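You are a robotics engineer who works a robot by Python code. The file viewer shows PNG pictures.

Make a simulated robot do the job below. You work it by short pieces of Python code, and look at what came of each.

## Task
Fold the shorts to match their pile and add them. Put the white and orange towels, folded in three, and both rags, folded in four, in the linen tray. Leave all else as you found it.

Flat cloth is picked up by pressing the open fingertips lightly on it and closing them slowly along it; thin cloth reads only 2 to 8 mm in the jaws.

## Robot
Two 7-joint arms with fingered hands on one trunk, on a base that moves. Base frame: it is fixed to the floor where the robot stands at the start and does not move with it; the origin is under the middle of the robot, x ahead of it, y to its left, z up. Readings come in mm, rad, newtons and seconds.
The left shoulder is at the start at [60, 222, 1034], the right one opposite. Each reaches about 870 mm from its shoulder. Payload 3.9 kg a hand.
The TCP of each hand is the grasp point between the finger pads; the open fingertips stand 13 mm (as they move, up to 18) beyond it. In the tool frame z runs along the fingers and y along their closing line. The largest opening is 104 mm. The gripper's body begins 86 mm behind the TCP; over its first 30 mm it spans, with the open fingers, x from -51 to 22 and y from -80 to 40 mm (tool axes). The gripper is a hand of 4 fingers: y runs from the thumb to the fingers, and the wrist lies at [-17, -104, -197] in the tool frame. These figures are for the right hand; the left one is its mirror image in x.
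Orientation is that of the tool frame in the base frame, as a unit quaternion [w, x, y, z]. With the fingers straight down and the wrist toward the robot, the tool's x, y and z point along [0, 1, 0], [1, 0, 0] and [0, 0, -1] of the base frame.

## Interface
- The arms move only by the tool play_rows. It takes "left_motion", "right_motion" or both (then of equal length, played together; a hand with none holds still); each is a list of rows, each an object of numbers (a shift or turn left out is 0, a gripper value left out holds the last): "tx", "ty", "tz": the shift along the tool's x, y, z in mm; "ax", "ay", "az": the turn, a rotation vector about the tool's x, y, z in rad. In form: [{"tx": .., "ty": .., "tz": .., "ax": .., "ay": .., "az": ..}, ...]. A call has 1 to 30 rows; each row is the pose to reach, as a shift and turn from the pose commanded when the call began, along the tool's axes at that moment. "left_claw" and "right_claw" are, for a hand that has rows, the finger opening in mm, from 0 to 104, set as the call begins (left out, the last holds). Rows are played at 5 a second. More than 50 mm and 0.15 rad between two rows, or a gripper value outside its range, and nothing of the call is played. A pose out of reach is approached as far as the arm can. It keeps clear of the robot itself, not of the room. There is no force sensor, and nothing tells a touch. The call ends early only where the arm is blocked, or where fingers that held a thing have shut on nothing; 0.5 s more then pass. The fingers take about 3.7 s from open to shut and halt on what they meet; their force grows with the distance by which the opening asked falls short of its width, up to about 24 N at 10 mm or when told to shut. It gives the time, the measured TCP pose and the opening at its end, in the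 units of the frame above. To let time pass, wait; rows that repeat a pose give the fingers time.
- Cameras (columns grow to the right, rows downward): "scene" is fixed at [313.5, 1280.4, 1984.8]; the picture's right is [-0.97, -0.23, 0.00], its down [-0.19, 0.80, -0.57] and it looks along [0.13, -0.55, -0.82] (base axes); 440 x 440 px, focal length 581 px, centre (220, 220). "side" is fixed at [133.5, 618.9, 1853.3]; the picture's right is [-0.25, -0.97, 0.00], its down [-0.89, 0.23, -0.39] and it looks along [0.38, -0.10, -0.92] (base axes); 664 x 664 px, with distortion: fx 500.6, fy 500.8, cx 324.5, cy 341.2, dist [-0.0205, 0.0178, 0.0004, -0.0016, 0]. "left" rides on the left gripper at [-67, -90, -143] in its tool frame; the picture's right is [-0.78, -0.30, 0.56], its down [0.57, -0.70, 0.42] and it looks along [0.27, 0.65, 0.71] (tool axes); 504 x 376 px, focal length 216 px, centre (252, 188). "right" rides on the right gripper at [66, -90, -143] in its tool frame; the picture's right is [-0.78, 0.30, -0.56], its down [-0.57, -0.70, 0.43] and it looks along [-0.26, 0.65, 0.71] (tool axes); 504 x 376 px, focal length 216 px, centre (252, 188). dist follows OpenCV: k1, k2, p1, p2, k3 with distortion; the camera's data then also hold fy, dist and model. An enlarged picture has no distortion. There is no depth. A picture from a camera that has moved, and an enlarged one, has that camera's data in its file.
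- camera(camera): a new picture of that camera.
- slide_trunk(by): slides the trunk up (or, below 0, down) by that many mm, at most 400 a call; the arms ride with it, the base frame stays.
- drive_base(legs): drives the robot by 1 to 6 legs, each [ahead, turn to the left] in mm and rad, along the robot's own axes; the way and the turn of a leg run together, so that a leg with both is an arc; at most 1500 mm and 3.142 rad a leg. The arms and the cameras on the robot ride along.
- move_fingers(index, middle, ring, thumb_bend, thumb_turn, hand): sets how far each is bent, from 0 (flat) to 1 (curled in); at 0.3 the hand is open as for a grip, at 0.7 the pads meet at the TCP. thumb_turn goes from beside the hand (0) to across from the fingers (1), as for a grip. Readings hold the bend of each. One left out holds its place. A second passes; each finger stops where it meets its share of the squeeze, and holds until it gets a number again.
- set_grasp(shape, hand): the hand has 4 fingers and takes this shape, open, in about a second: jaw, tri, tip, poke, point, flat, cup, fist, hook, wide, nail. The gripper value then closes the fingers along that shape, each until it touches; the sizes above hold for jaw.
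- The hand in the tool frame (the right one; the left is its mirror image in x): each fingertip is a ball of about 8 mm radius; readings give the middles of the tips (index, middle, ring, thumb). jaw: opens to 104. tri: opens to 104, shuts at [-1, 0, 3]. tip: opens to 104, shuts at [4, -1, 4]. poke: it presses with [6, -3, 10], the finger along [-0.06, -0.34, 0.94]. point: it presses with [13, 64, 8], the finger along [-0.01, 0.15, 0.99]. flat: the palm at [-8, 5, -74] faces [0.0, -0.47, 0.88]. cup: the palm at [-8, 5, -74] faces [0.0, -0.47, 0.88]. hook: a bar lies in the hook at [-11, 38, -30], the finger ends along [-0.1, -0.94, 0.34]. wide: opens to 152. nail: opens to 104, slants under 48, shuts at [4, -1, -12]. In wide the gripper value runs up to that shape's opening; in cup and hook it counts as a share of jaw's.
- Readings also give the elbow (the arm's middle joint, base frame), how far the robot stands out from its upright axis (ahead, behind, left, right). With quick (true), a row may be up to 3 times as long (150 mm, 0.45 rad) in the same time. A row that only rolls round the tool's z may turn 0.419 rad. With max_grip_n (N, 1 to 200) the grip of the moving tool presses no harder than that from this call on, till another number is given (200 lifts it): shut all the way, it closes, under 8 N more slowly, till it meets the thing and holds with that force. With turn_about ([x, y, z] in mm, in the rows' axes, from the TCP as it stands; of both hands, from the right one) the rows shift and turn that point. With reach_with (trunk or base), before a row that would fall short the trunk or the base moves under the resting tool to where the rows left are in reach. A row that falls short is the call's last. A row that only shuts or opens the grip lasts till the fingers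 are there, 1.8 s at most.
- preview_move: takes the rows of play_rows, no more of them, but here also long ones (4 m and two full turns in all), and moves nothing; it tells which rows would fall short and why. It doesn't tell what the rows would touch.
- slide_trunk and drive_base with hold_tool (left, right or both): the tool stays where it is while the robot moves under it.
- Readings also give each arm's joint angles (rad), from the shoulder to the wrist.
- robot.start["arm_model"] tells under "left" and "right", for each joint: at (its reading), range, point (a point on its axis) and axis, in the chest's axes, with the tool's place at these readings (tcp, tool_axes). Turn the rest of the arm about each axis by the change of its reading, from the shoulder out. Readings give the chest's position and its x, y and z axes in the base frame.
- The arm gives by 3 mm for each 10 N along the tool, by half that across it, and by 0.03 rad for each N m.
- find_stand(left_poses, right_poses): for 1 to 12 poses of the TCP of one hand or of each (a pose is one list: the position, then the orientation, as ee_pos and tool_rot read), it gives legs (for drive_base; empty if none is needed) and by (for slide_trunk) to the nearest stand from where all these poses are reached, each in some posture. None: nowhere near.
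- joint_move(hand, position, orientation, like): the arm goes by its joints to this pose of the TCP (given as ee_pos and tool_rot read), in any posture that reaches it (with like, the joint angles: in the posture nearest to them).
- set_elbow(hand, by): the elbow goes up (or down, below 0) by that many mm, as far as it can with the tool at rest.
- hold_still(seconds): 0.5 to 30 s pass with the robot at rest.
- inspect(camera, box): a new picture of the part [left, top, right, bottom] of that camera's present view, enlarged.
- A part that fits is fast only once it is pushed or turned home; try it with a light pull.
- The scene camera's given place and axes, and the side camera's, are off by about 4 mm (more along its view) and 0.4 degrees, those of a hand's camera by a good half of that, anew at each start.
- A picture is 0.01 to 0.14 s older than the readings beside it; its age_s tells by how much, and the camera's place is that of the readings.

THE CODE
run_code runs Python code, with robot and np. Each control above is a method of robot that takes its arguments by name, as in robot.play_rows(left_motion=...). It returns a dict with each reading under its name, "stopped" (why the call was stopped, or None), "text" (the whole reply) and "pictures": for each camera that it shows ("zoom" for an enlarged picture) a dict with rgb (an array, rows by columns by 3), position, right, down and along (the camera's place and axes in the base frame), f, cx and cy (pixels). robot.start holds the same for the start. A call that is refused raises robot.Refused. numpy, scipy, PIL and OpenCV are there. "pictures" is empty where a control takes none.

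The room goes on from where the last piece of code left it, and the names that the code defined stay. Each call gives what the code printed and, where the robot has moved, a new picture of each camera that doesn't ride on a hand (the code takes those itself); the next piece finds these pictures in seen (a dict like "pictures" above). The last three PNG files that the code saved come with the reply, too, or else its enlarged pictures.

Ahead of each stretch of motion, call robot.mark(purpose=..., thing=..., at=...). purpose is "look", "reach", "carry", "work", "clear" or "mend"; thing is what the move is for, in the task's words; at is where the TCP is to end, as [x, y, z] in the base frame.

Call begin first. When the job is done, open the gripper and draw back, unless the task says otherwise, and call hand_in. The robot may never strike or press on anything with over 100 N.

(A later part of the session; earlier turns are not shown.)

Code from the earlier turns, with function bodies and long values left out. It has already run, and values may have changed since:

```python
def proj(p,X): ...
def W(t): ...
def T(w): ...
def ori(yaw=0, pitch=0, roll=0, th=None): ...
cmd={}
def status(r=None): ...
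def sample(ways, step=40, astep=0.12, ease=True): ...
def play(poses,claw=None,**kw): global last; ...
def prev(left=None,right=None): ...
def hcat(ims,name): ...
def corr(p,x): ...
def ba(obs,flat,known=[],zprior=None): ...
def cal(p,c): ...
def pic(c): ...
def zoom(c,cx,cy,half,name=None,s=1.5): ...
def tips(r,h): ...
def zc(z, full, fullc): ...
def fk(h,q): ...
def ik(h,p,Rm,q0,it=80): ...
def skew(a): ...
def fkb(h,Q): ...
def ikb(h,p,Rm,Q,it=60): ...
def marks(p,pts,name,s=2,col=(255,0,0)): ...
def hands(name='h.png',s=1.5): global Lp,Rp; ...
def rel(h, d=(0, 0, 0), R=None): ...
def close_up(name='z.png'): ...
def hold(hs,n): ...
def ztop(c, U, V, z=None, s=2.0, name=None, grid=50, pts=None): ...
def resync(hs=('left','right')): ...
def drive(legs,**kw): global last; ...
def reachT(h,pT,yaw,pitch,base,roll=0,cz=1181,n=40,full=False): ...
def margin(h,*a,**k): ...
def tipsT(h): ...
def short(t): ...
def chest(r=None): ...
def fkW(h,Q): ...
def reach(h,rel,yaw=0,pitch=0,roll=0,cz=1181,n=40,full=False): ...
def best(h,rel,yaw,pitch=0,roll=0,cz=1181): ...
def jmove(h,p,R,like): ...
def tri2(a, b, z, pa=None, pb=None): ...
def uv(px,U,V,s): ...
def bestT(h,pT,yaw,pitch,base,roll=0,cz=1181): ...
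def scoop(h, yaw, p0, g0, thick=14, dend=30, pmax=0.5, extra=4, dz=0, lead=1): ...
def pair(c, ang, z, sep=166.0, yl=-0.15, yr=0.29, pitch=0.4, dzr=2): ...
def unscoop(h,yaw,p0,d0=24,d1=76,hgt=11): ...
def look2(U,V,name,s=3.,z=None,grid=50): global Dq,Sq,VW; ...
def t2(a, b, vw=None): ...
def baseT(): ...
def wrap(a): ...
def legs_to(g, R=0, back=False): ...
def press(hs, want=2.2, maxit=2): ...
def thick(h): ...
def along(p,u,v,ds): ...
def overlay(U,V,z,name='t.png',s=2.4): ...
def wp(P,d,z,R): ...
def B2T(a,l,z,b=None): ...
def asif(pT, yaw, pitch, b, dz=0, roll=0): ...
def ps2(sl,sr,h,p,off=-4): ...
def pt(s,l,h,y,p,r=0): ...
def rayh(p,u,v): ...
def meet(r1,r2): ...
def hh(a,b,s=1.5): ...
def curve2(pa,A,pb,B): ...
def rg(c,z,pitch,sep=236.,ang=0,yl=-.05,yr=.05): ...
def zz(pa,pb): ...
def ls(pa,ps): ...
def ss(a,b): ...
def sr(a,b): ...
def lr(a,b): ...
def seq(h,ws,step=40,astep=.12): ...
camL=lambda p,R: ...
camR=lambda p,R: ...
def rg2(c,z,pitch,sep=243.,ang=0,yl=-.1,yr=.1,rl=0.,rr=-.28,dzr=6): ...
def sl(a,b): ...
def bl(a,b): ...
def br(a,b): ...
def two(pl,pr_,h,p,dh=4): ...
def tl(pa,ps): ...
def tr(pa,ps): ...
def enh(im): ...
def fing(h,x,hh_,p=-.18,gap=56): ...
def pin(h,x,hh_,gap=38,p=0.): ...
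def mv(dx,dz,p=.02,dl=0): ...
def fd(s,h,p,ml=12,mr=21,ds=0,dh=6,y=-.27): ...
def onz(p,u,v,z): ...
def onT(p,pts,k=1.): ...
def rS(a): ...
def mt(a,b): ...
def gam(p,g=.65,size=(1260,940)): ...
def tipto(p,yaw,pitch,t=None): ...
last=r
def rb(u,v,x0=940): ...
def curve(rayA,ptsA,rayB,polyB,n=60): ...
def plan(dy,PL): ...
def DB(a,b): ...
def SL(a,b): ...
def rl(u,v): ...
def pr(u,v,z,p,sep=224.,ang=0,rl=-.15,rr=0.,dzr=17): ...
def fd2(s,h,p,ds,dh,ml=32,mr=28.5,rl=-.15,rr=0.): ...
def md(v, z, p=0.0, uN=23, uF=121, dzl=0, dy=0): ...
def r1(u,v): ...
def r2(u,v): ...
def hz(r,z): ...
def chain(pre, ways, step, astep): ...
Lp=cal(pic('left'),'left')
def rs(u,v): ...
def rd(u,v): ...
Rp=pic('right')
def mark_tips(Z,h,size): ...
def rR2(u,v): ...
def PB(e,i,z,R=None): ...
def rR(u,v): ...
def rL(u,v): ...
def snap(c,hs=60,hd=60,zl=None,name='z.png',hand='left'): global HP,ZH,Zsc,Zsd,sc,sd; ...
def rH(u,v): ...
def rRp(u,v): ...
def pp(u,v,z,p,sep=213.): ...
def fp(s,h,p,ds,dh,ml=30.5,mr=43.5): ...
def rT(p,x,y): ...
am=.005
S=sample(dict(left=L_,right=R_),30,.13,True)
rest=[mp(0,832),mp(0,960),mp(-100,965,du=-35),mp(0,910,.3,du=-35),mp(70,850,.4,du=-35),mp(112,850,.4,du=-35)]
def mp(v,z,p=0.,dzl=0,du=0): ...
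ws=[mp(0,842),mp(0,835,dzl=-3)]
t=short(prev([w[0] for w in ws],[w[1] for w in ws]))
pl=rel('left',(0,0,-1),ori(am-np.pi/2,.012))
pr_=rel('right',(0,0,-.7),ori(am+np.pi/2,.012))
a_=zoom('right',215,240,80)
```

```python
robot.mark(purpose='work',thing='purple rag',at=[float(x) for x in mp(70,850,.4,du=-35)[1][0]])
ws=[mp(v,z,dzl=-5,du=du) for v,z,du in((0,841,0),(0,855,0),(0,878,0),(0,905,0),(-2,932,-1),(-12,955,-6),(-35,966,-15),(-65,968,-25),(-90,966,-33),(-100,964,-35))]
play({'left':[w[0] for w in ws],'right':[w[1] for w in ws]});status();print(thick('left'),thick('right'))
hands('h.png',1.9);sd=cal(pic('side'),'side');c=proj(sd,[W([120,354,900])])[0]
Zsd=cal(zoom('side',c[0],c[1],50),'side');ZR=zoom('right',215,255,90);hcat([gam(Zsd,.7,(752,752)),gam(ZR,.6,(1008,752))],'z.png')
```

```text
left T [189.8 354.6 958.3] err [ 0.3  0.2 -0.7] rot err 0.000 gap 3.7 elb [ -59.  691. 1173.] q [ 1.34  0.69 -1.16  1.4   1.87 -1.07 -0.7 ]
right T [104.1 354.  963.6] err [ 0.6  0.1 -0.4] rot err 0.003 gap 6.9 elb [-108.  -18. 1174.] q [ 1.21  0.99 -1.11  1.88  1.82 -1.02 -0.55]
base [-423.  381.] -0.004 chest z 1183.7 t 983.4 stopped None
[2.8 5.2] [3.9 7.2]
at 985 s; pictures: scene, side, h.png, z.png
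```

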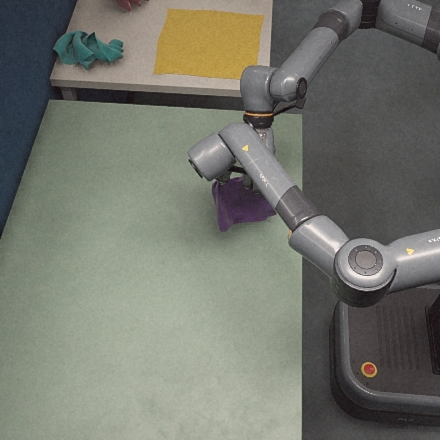

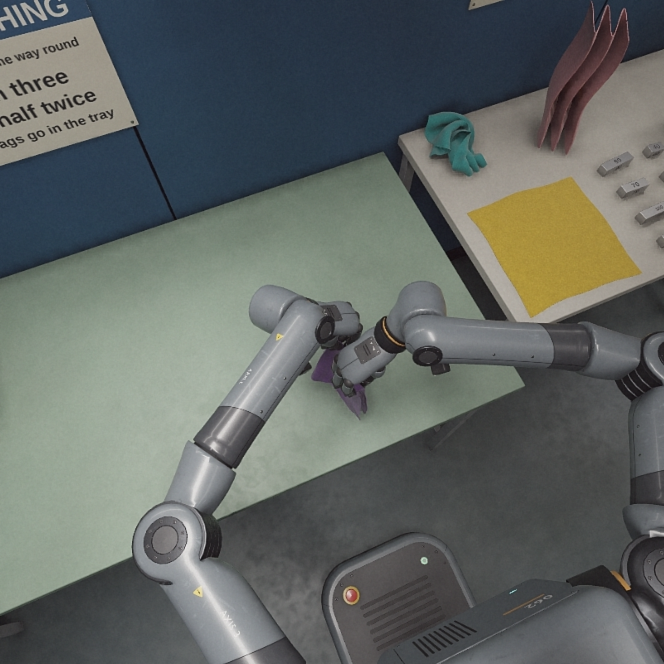

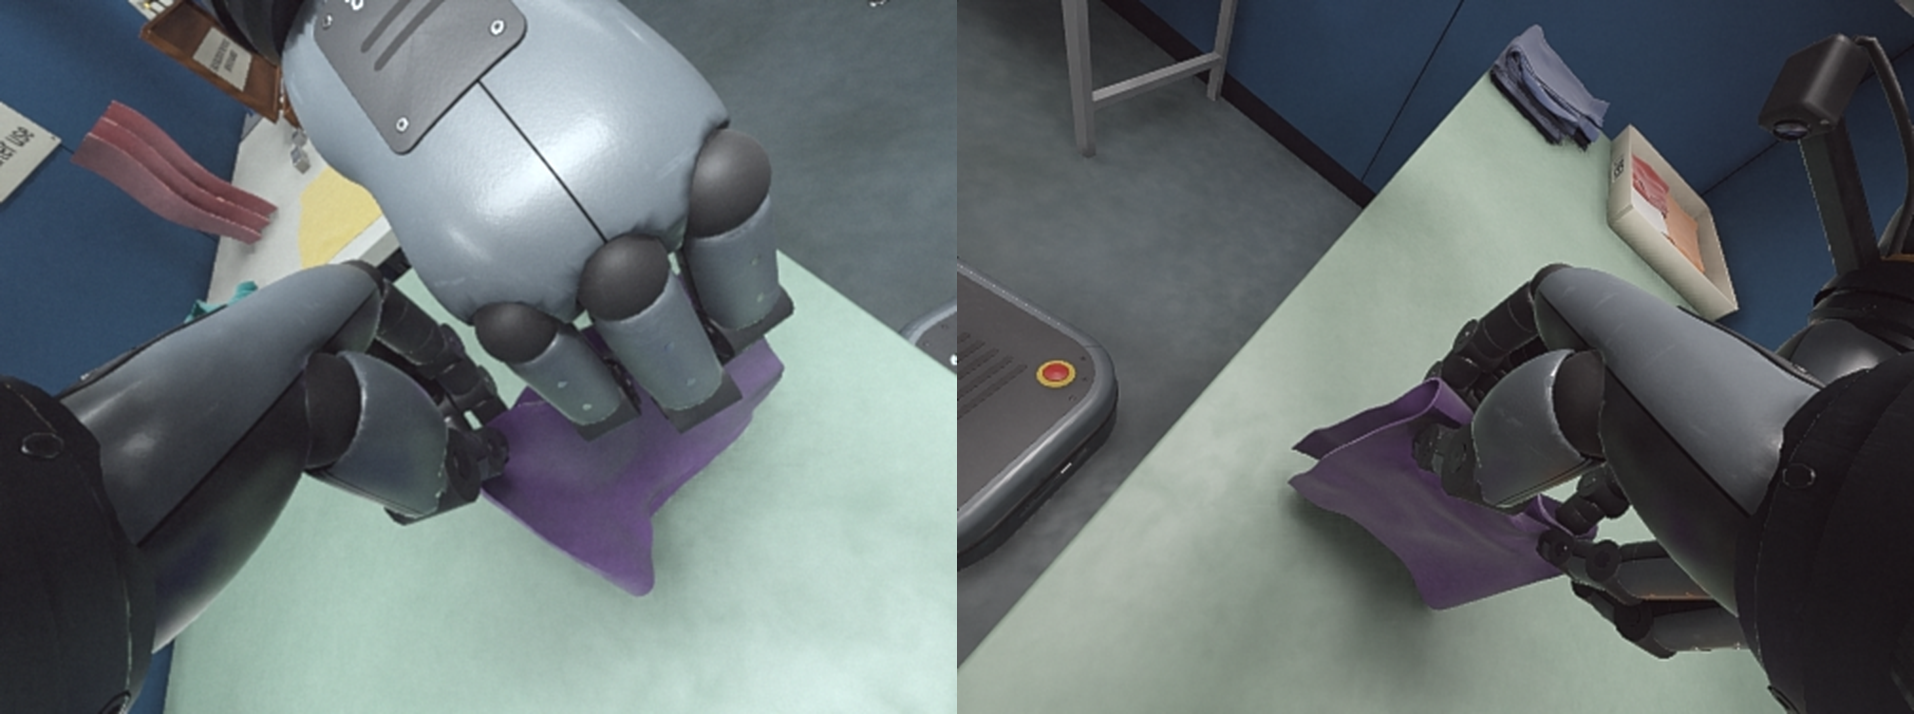

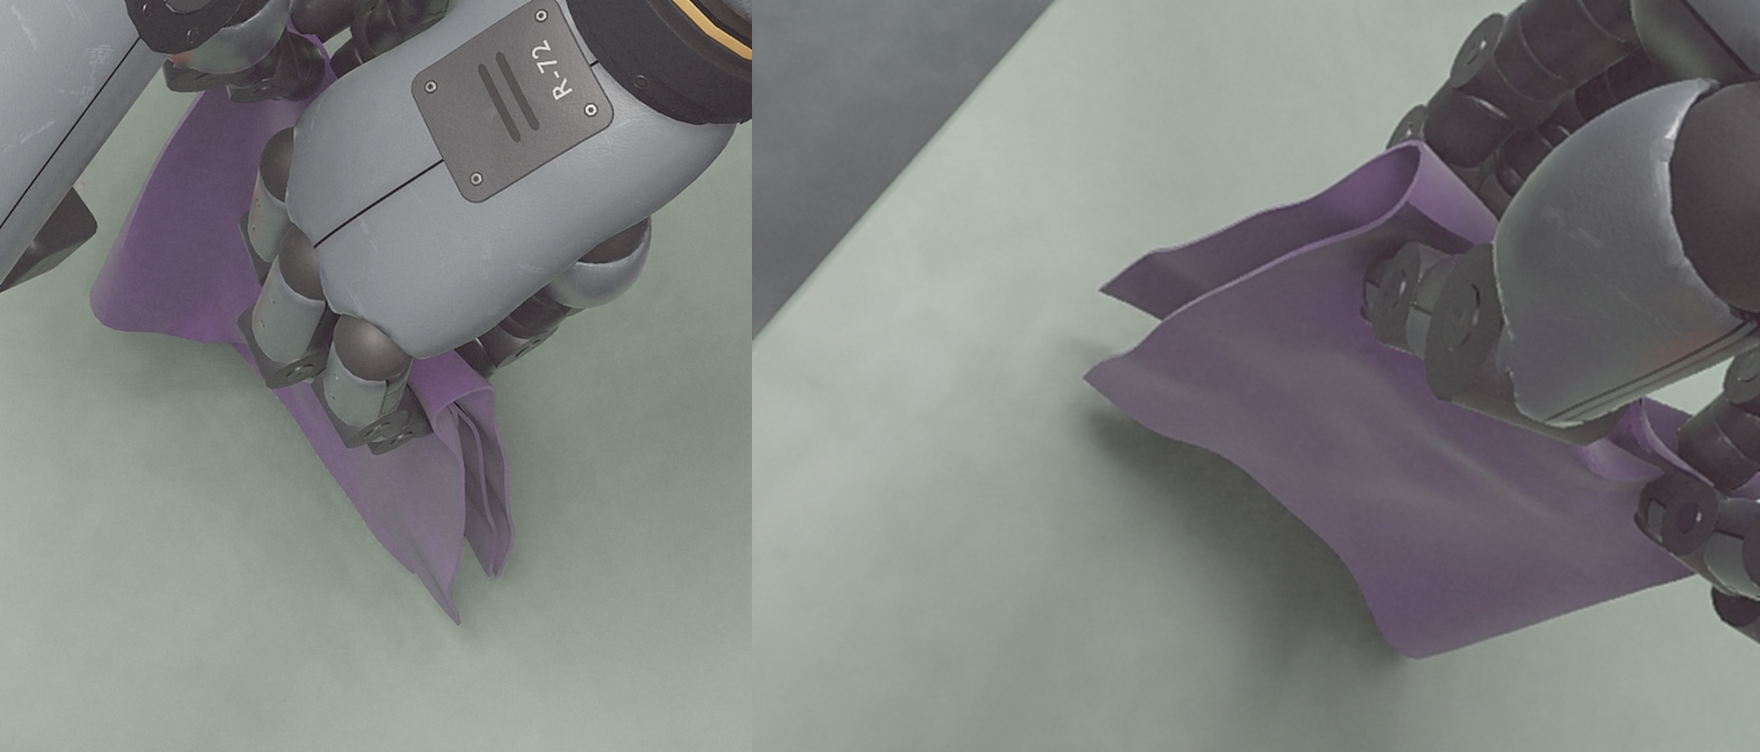

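```python
ws=[mp(v,z,p,dzl=-5,du=-35) for v,z,p in((-84,952,.03),(-52,942,.1),(-16,927,.2),(18,904,.3),(47,878,.37),(65,859,.4),(74,852,.4))]
L_=[w[0] for w in ws];R_=[w[1] for w in ws]
S=sample(dict(left=L_,right=R_),22,.1,True)
rel_=[mp(v,z,p,dzl=-5,du=-35) for v,z,p in((75,851,.4),(78,851,.4),(84,850,.4),(92,850,.4),(101,851,.4),(109,855,.38),(112,868,.33),(109,888,.25))]
t=short(prev(S['left']+[w[0] for w in rel_],S['right']+[w[1] for w in rel_]));print(t)
if t.startswith('every'):
    play(S);status();hands('h.png',1.9);look2((30,270),(350,610),'a.png',s=3.4,z=830,grid=20)
```

```text
every row is in reach
left T [189.1 528.5 846.7] err [ 0.4  0.1 -0.3] rot err 0.002 gap 3.7 elb [-125.  772. 1086.] q [ 0.88  0.86 -0.87  1.16  2.26 -1.18 -1.47]
right T [103.3 527.8 851.5] err [ 0.7 -0.1 -0.5] rot err 0.007 gap 6.4 elb [ -53.  211. 1149.] q [ 1.44  0.18 -1.44  1.22  1.55 -1.13 -0.28]
base [-423.  381.] -0.004 chest z 1181.6 t 987.7 stopped None
at 988 s; pictures: scene, side, h.png, a.png
```

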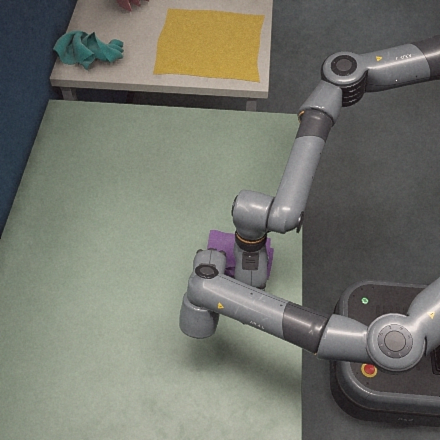

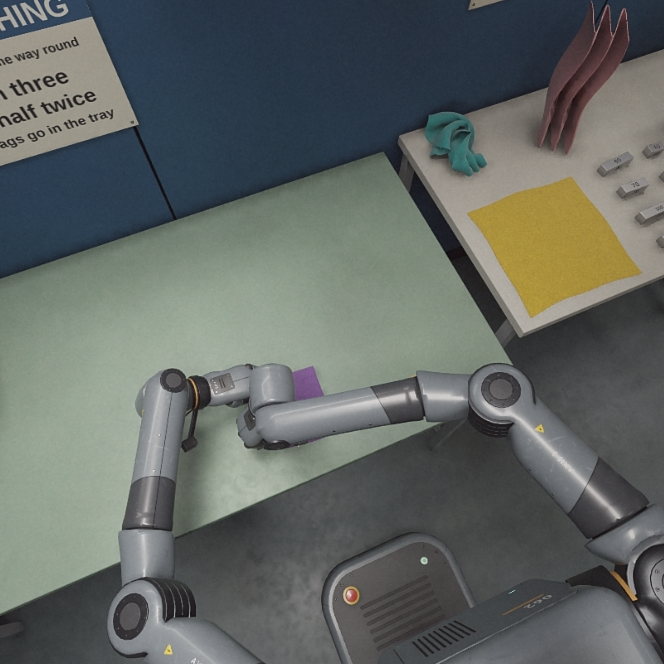

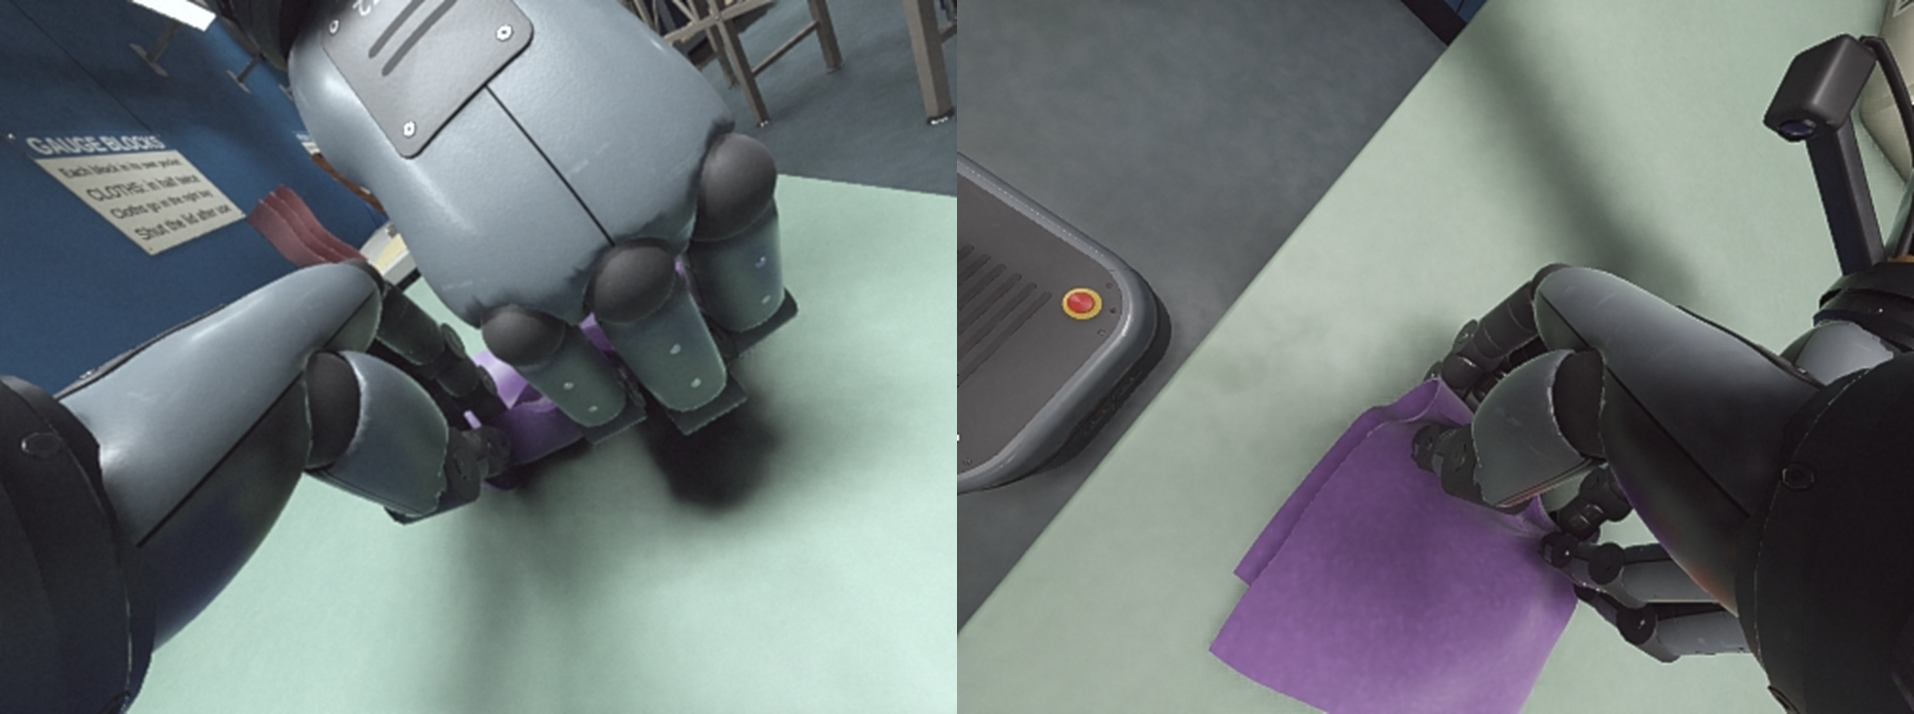

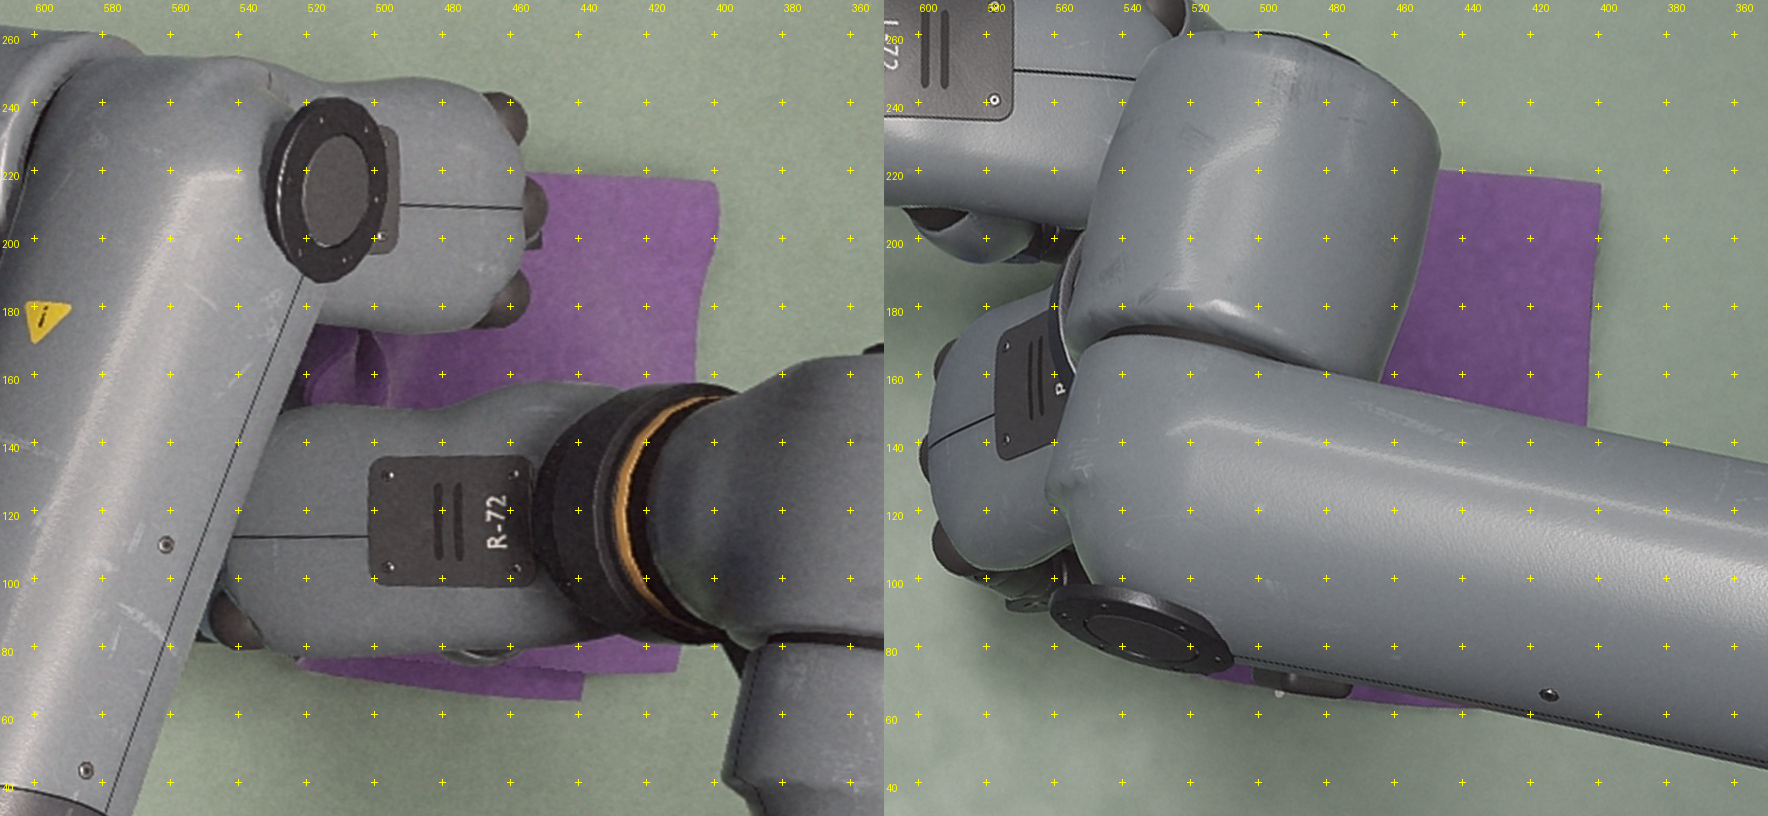

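```python
pre=dict(left=[w[0] for w in rel_],right=[w[1] for w in rel_])
S=chain(pre,dict(left=[(W([200,605,935]),ori(-1.38,.15)),(W([190,670,980]),ori(-1.08,.08)),(W([150,710,1005]),ori(-.78,.06))],
 right=[(W([100,560,912]),ori(1.58,-.2)),(W([108,552,932]),ori(1.58,-.14)),(W([135,540,941]),ori(1.58,-.1))]),32,.125)
t=short(prev(S['left'],S['right']));print(t,len(S['left']))
if t.startswith('every'):
    robot.mark(purpose='clear',thing='purple rag',at=[float(x) for x in S['right'][-1][0]])
    play(S,claw=dict(left=22,right=22));status()
    look2((30,270),(350,610),'a.png',3.4,832,20);hands('h.png',1.9)
    c=proj(Lp,[W([145,500,835])])[0];ZL=zoom('left',c[0],c[1],45);c=proj(Rp,[W([145,490,835])])[0];ZR=zoom('right',c[0],c[1],85);hcat([gam(ZL,.65,(950,709)),gam(ZR,.65,(950,709))],'z.png')
```

```text
every row is in reach 16
left T [ 150.8  710.4 1004.4] err [ 0.7  0.5 -0.6] rot err 0.005 gap 21.4 elb [-263.  876. 1240.] q [ 0.91  1.68 -0.92  1.89  2.01 -0.81 -0.43]
right T [135.5 539.7 940.1] err [ 0.6 -0.2 -0.9] rot err 0.007 gap 23.0 elb [ -46.  166. 1162.] q [ 1.42  0.34 -1.22  1.31  1.65 -1.07 -0.41]
base [-423.  381.] -0.004 chest z 1181.5 t 991.4 stopped None
at 991 s; pictures: scene, side, a.png, h.png, z.png
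```

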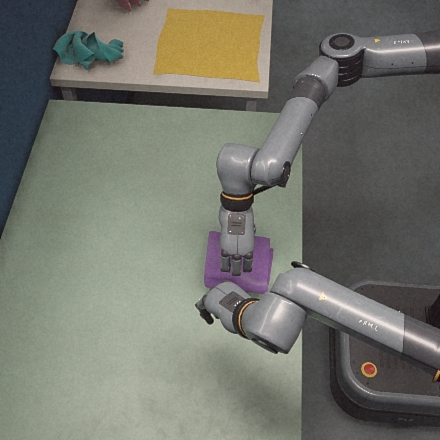

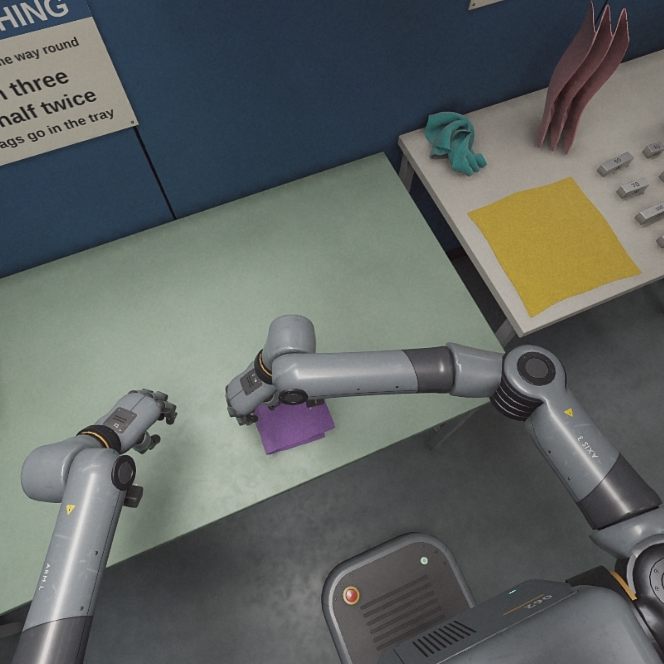

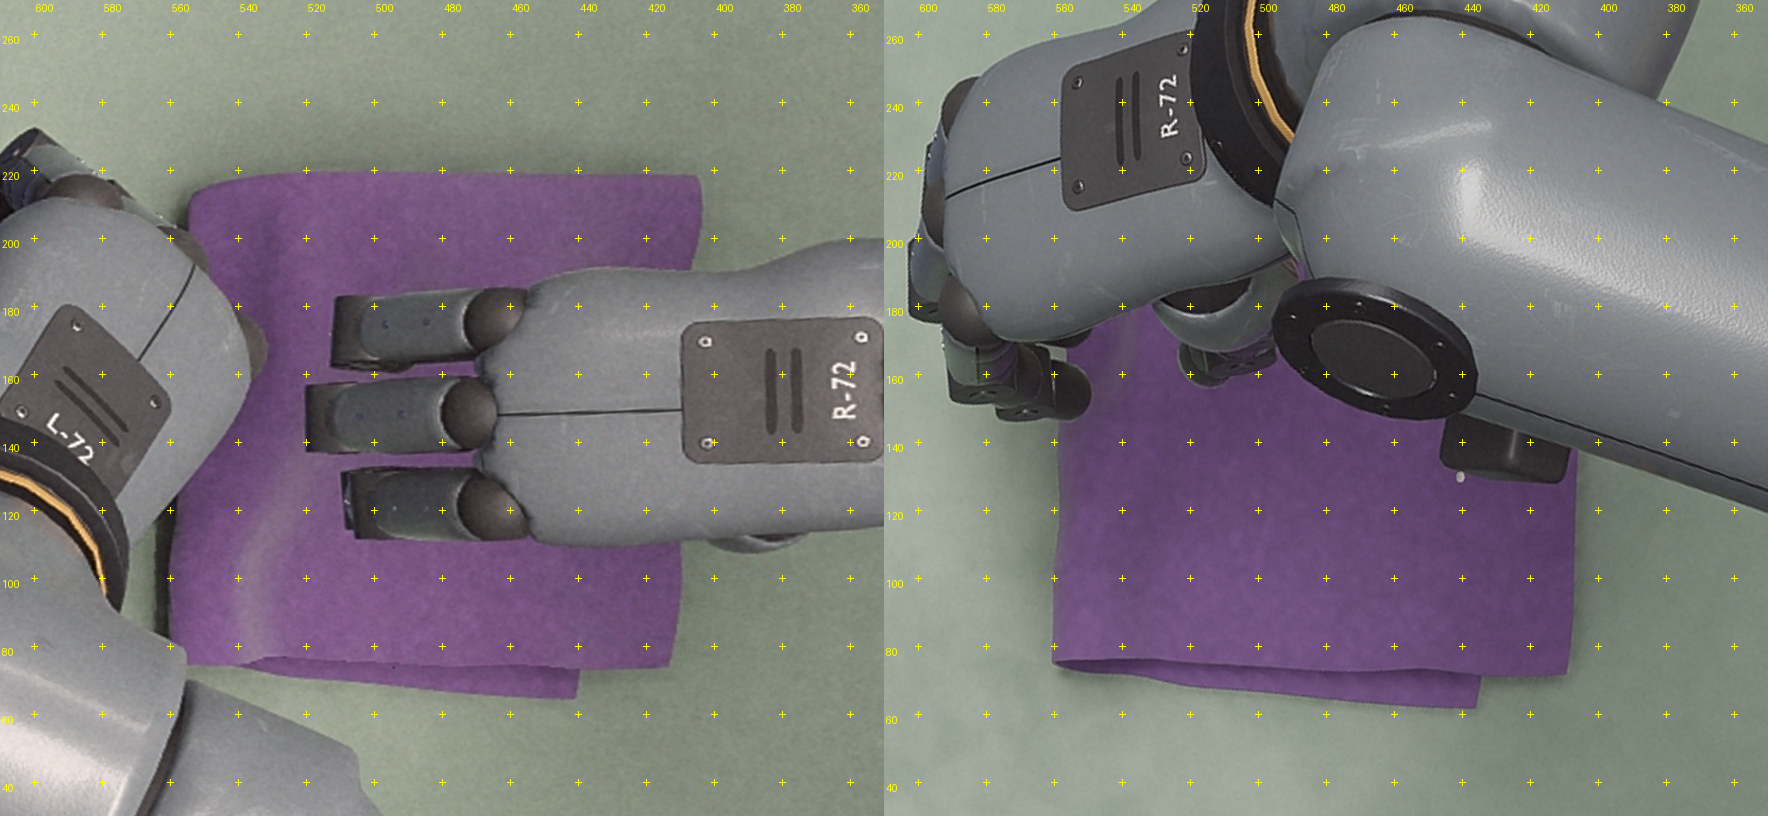

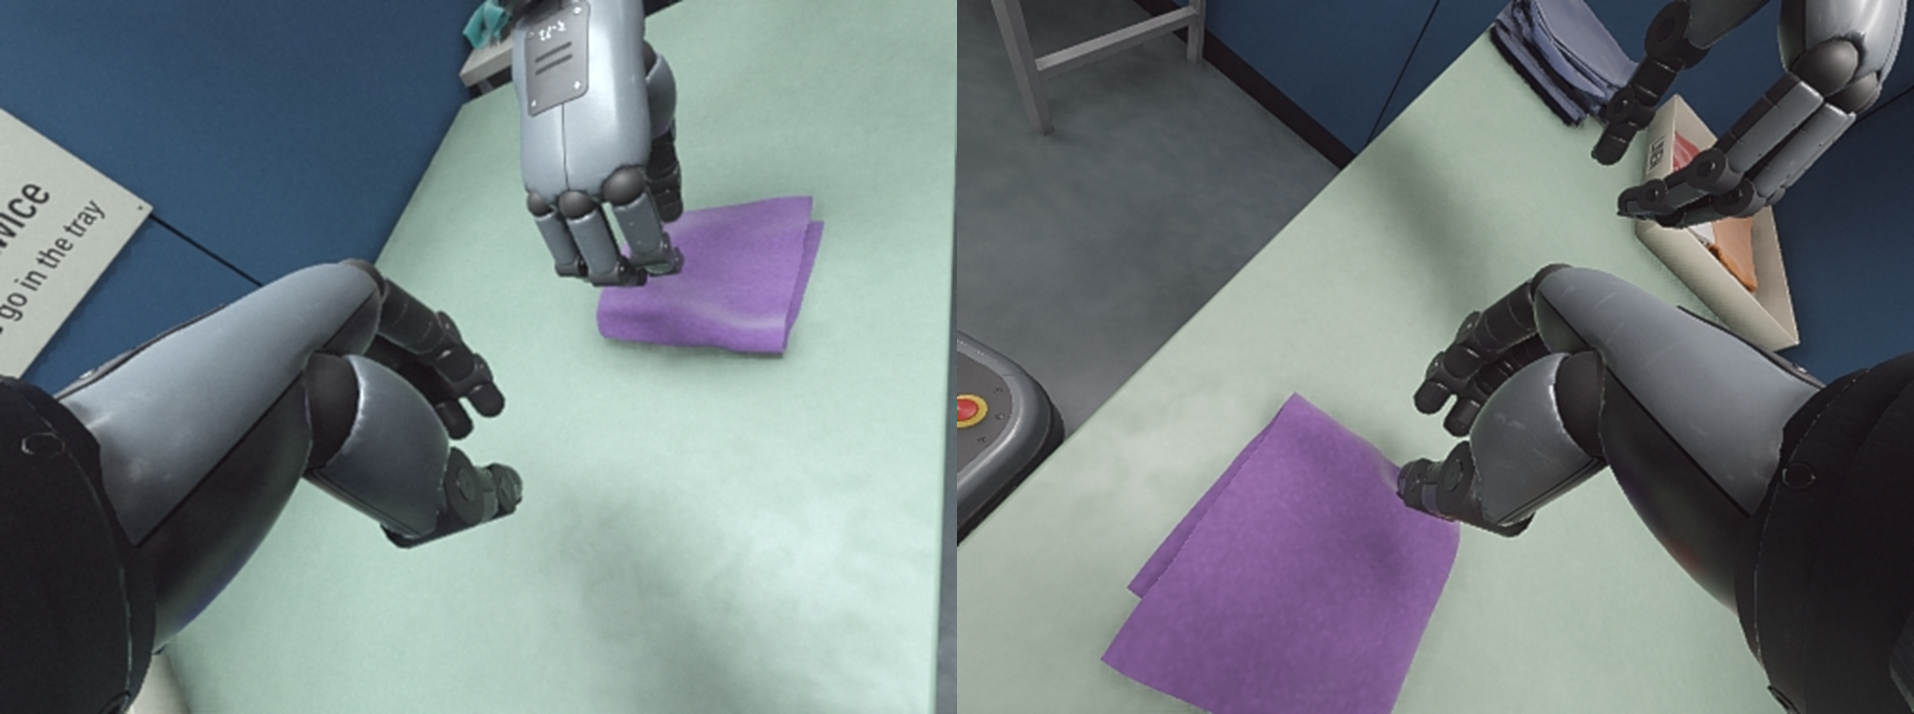

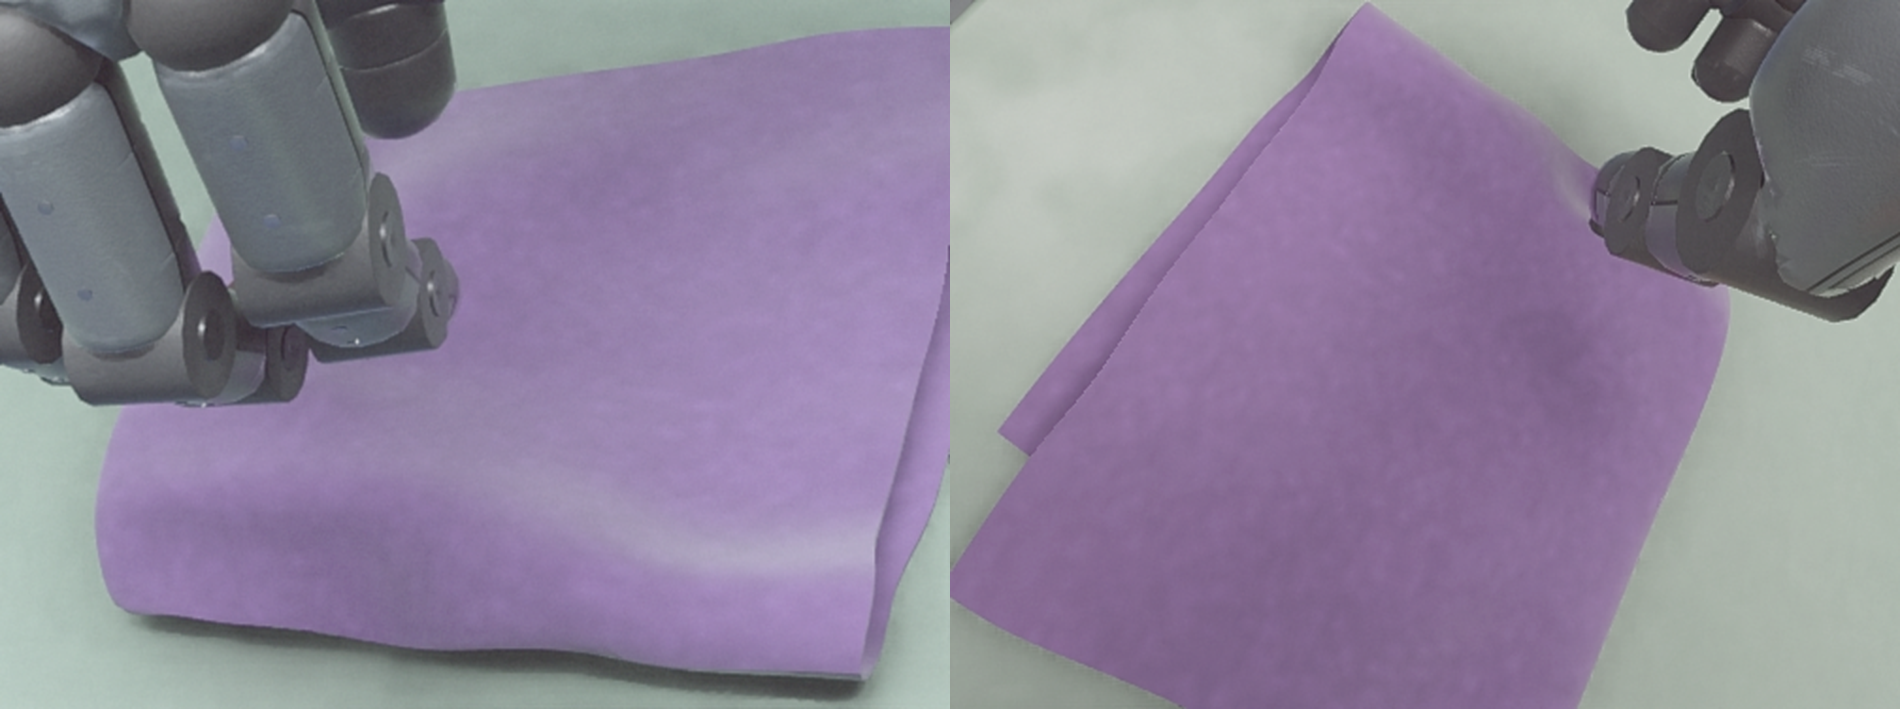

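```python
yw=1.56;C=[143,538]
w=[(W([141,540,895]),ori(yw,-.12)),(W([*C,868]),ori(yw,-.12)),(W([*C,845]),ori(yw,-.12))]
robot.mark(purpose='reach',thing='purple rag',at=[float(x) for x in W([*C,842])])
S=sample(dict(right=w),17,.1,True);t=short(prev(None,S['right']));print(t,len(S['right']))
if t.startswith('every'):
    play(S,claw=dict(right=48));status();print(tipsT('right'))
    Lp=pic('left');c=proj(Lp,[W([*C,835])])[0]
    hcat([gam(zoom('right',225,235,90),.7,(950,709)),gam(zoom('left',c[0],c[1],45),.7,(950,709))],'z.png')
```

```text
every row is in reach 8
left T [ 150.6  710.2 1004.7] err [ 0.6  0.3 -0.3] rot err 0.004 gap 21.4 elb [-263.  876. 1240.] q [ 0.91  1.68 -0.92  1.89  2.01 -0.81 -0.44]
right T [143.6 537.4 843.6] err [ 0.6 -0.5 -1.4] rot err 0.005 gap 47.6 elb [ -56.  187. 1119.] q [ 1.31  0.23 -1.31  1.14  1.59 -0.96 -0.51]
base [-423.  381.] -0.004 chest z 1181.6 t 993.3 stopped None
[[133. 568. 835.]
 [155. 569. 836.]
 [176. 568. 838.]
 [143. 504. 845.]]
at 993 s; pictures: scene, side, z.png
```

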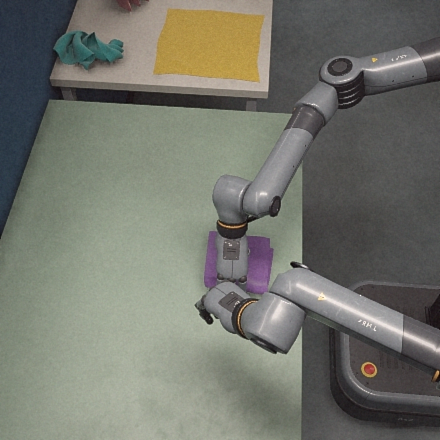

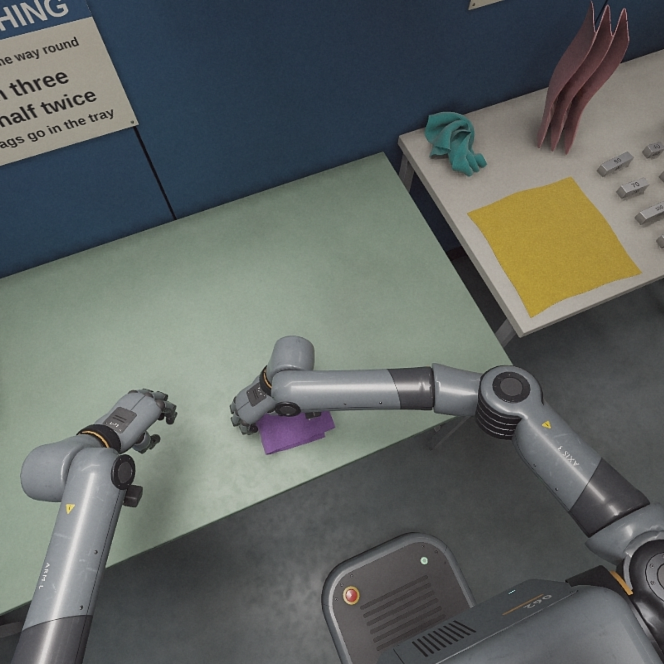

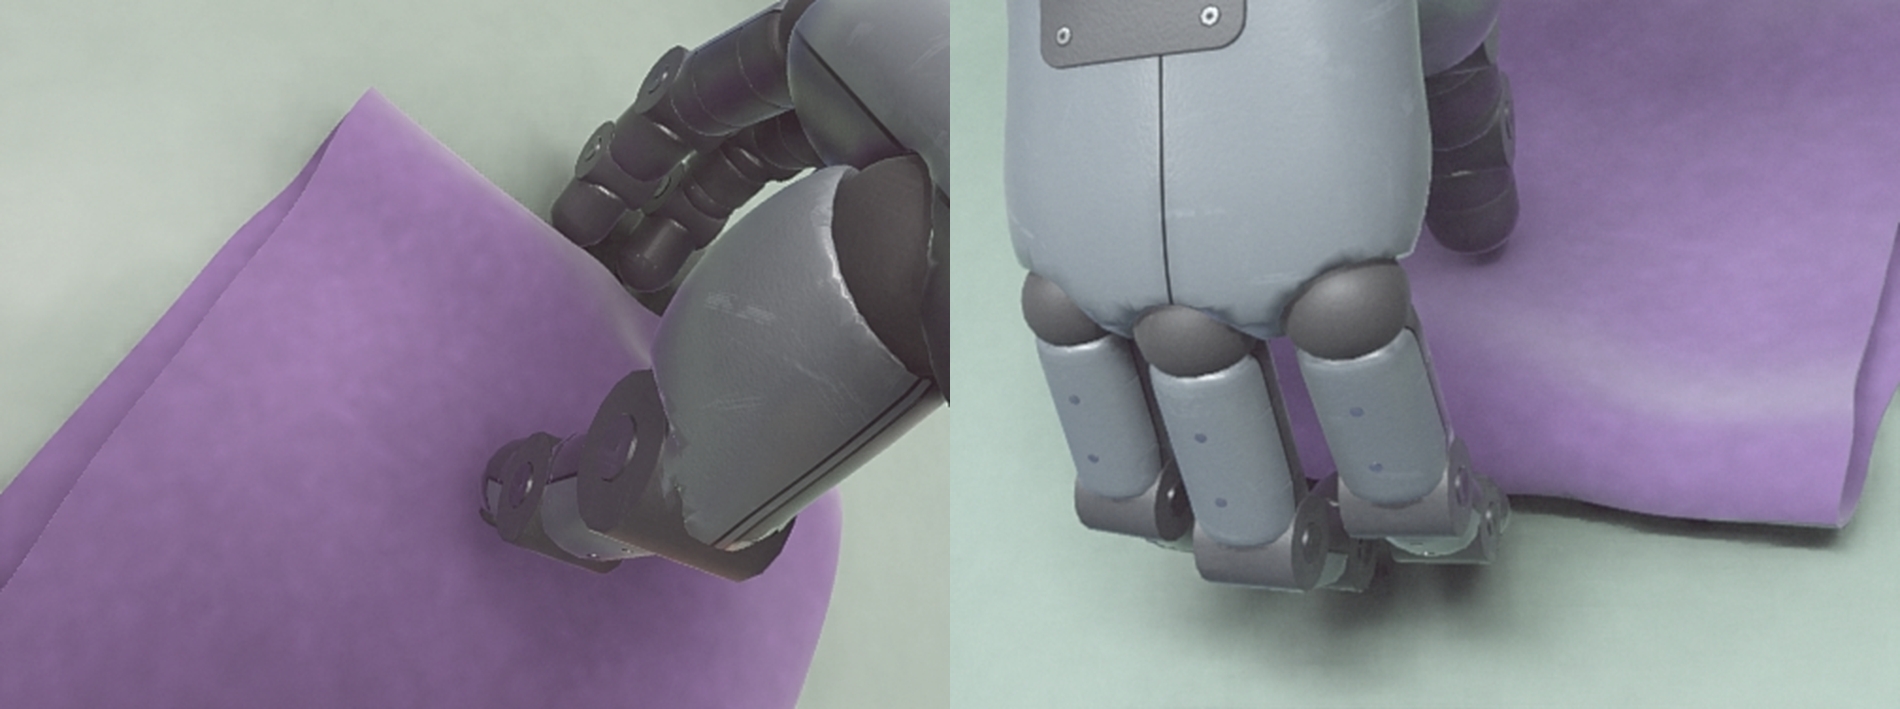

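```python
rows=[(W([143,538-min(i,6)*.9,841.5]),ori(yw,-.09)) for i in range(1,11)]
play({'right':rows},claw=dict(right=0));th_=thick('right');print(th_,tipsT('right'))
robot.mark(purpose='carry',thing='purple rag',at=[float(x) for x in W([465,1290,874])])
play({'right':[(W([143,v,z]),ori(yw,p)) for v,z,p in((531,850,-.08),(525,868,-.06),(515,892,-.04),(501,920,-.02),(488,948,0),(478,975,0),(473,990,0))]})
status();print(thick('right'))
Lp=pic('left');c=proj(Lp,[W([143,473,930])])[0]
ZR=zoom('right',215,255,100);ZL=zoom('left',c[0],c[1],70)
hcat([gam(ZR,.65,(950,709)),gam(ZL,.7,(950,709))],'z.png')
look2((30,270),(350,610),'a.png',3.4,900,20)
```

```text
[7.  5.5] [[137. 538. 835.]
 [155. 536. 836.]
 [173. 532. 839.]
 [146. 519. 838.]]
left T [ 150.7  710.  1004.7] err [ 0.7  0.1 -0.3] rot err 0.004 gap 21.4 elb [-263.  876. 1240.] q [ 0.91  1.68 -0.92  1.89  2.01 -0.81 -0.44]
right T [143.9 472.4 990.1] err [ 1.  -0.4  0.1] rot err 0.002 gap 0.0 elb [ -55.   88. 1171.] q [ 1.36  0.6  -1.11  1.54  1.72 -1.08 -0.44]
base [-423.  381.] -0.004 chest z 1181.6 t 997.9 stopped None
[3.6 2.8]
at 1001 s; pictures: scene, side, z.png, a.png
```

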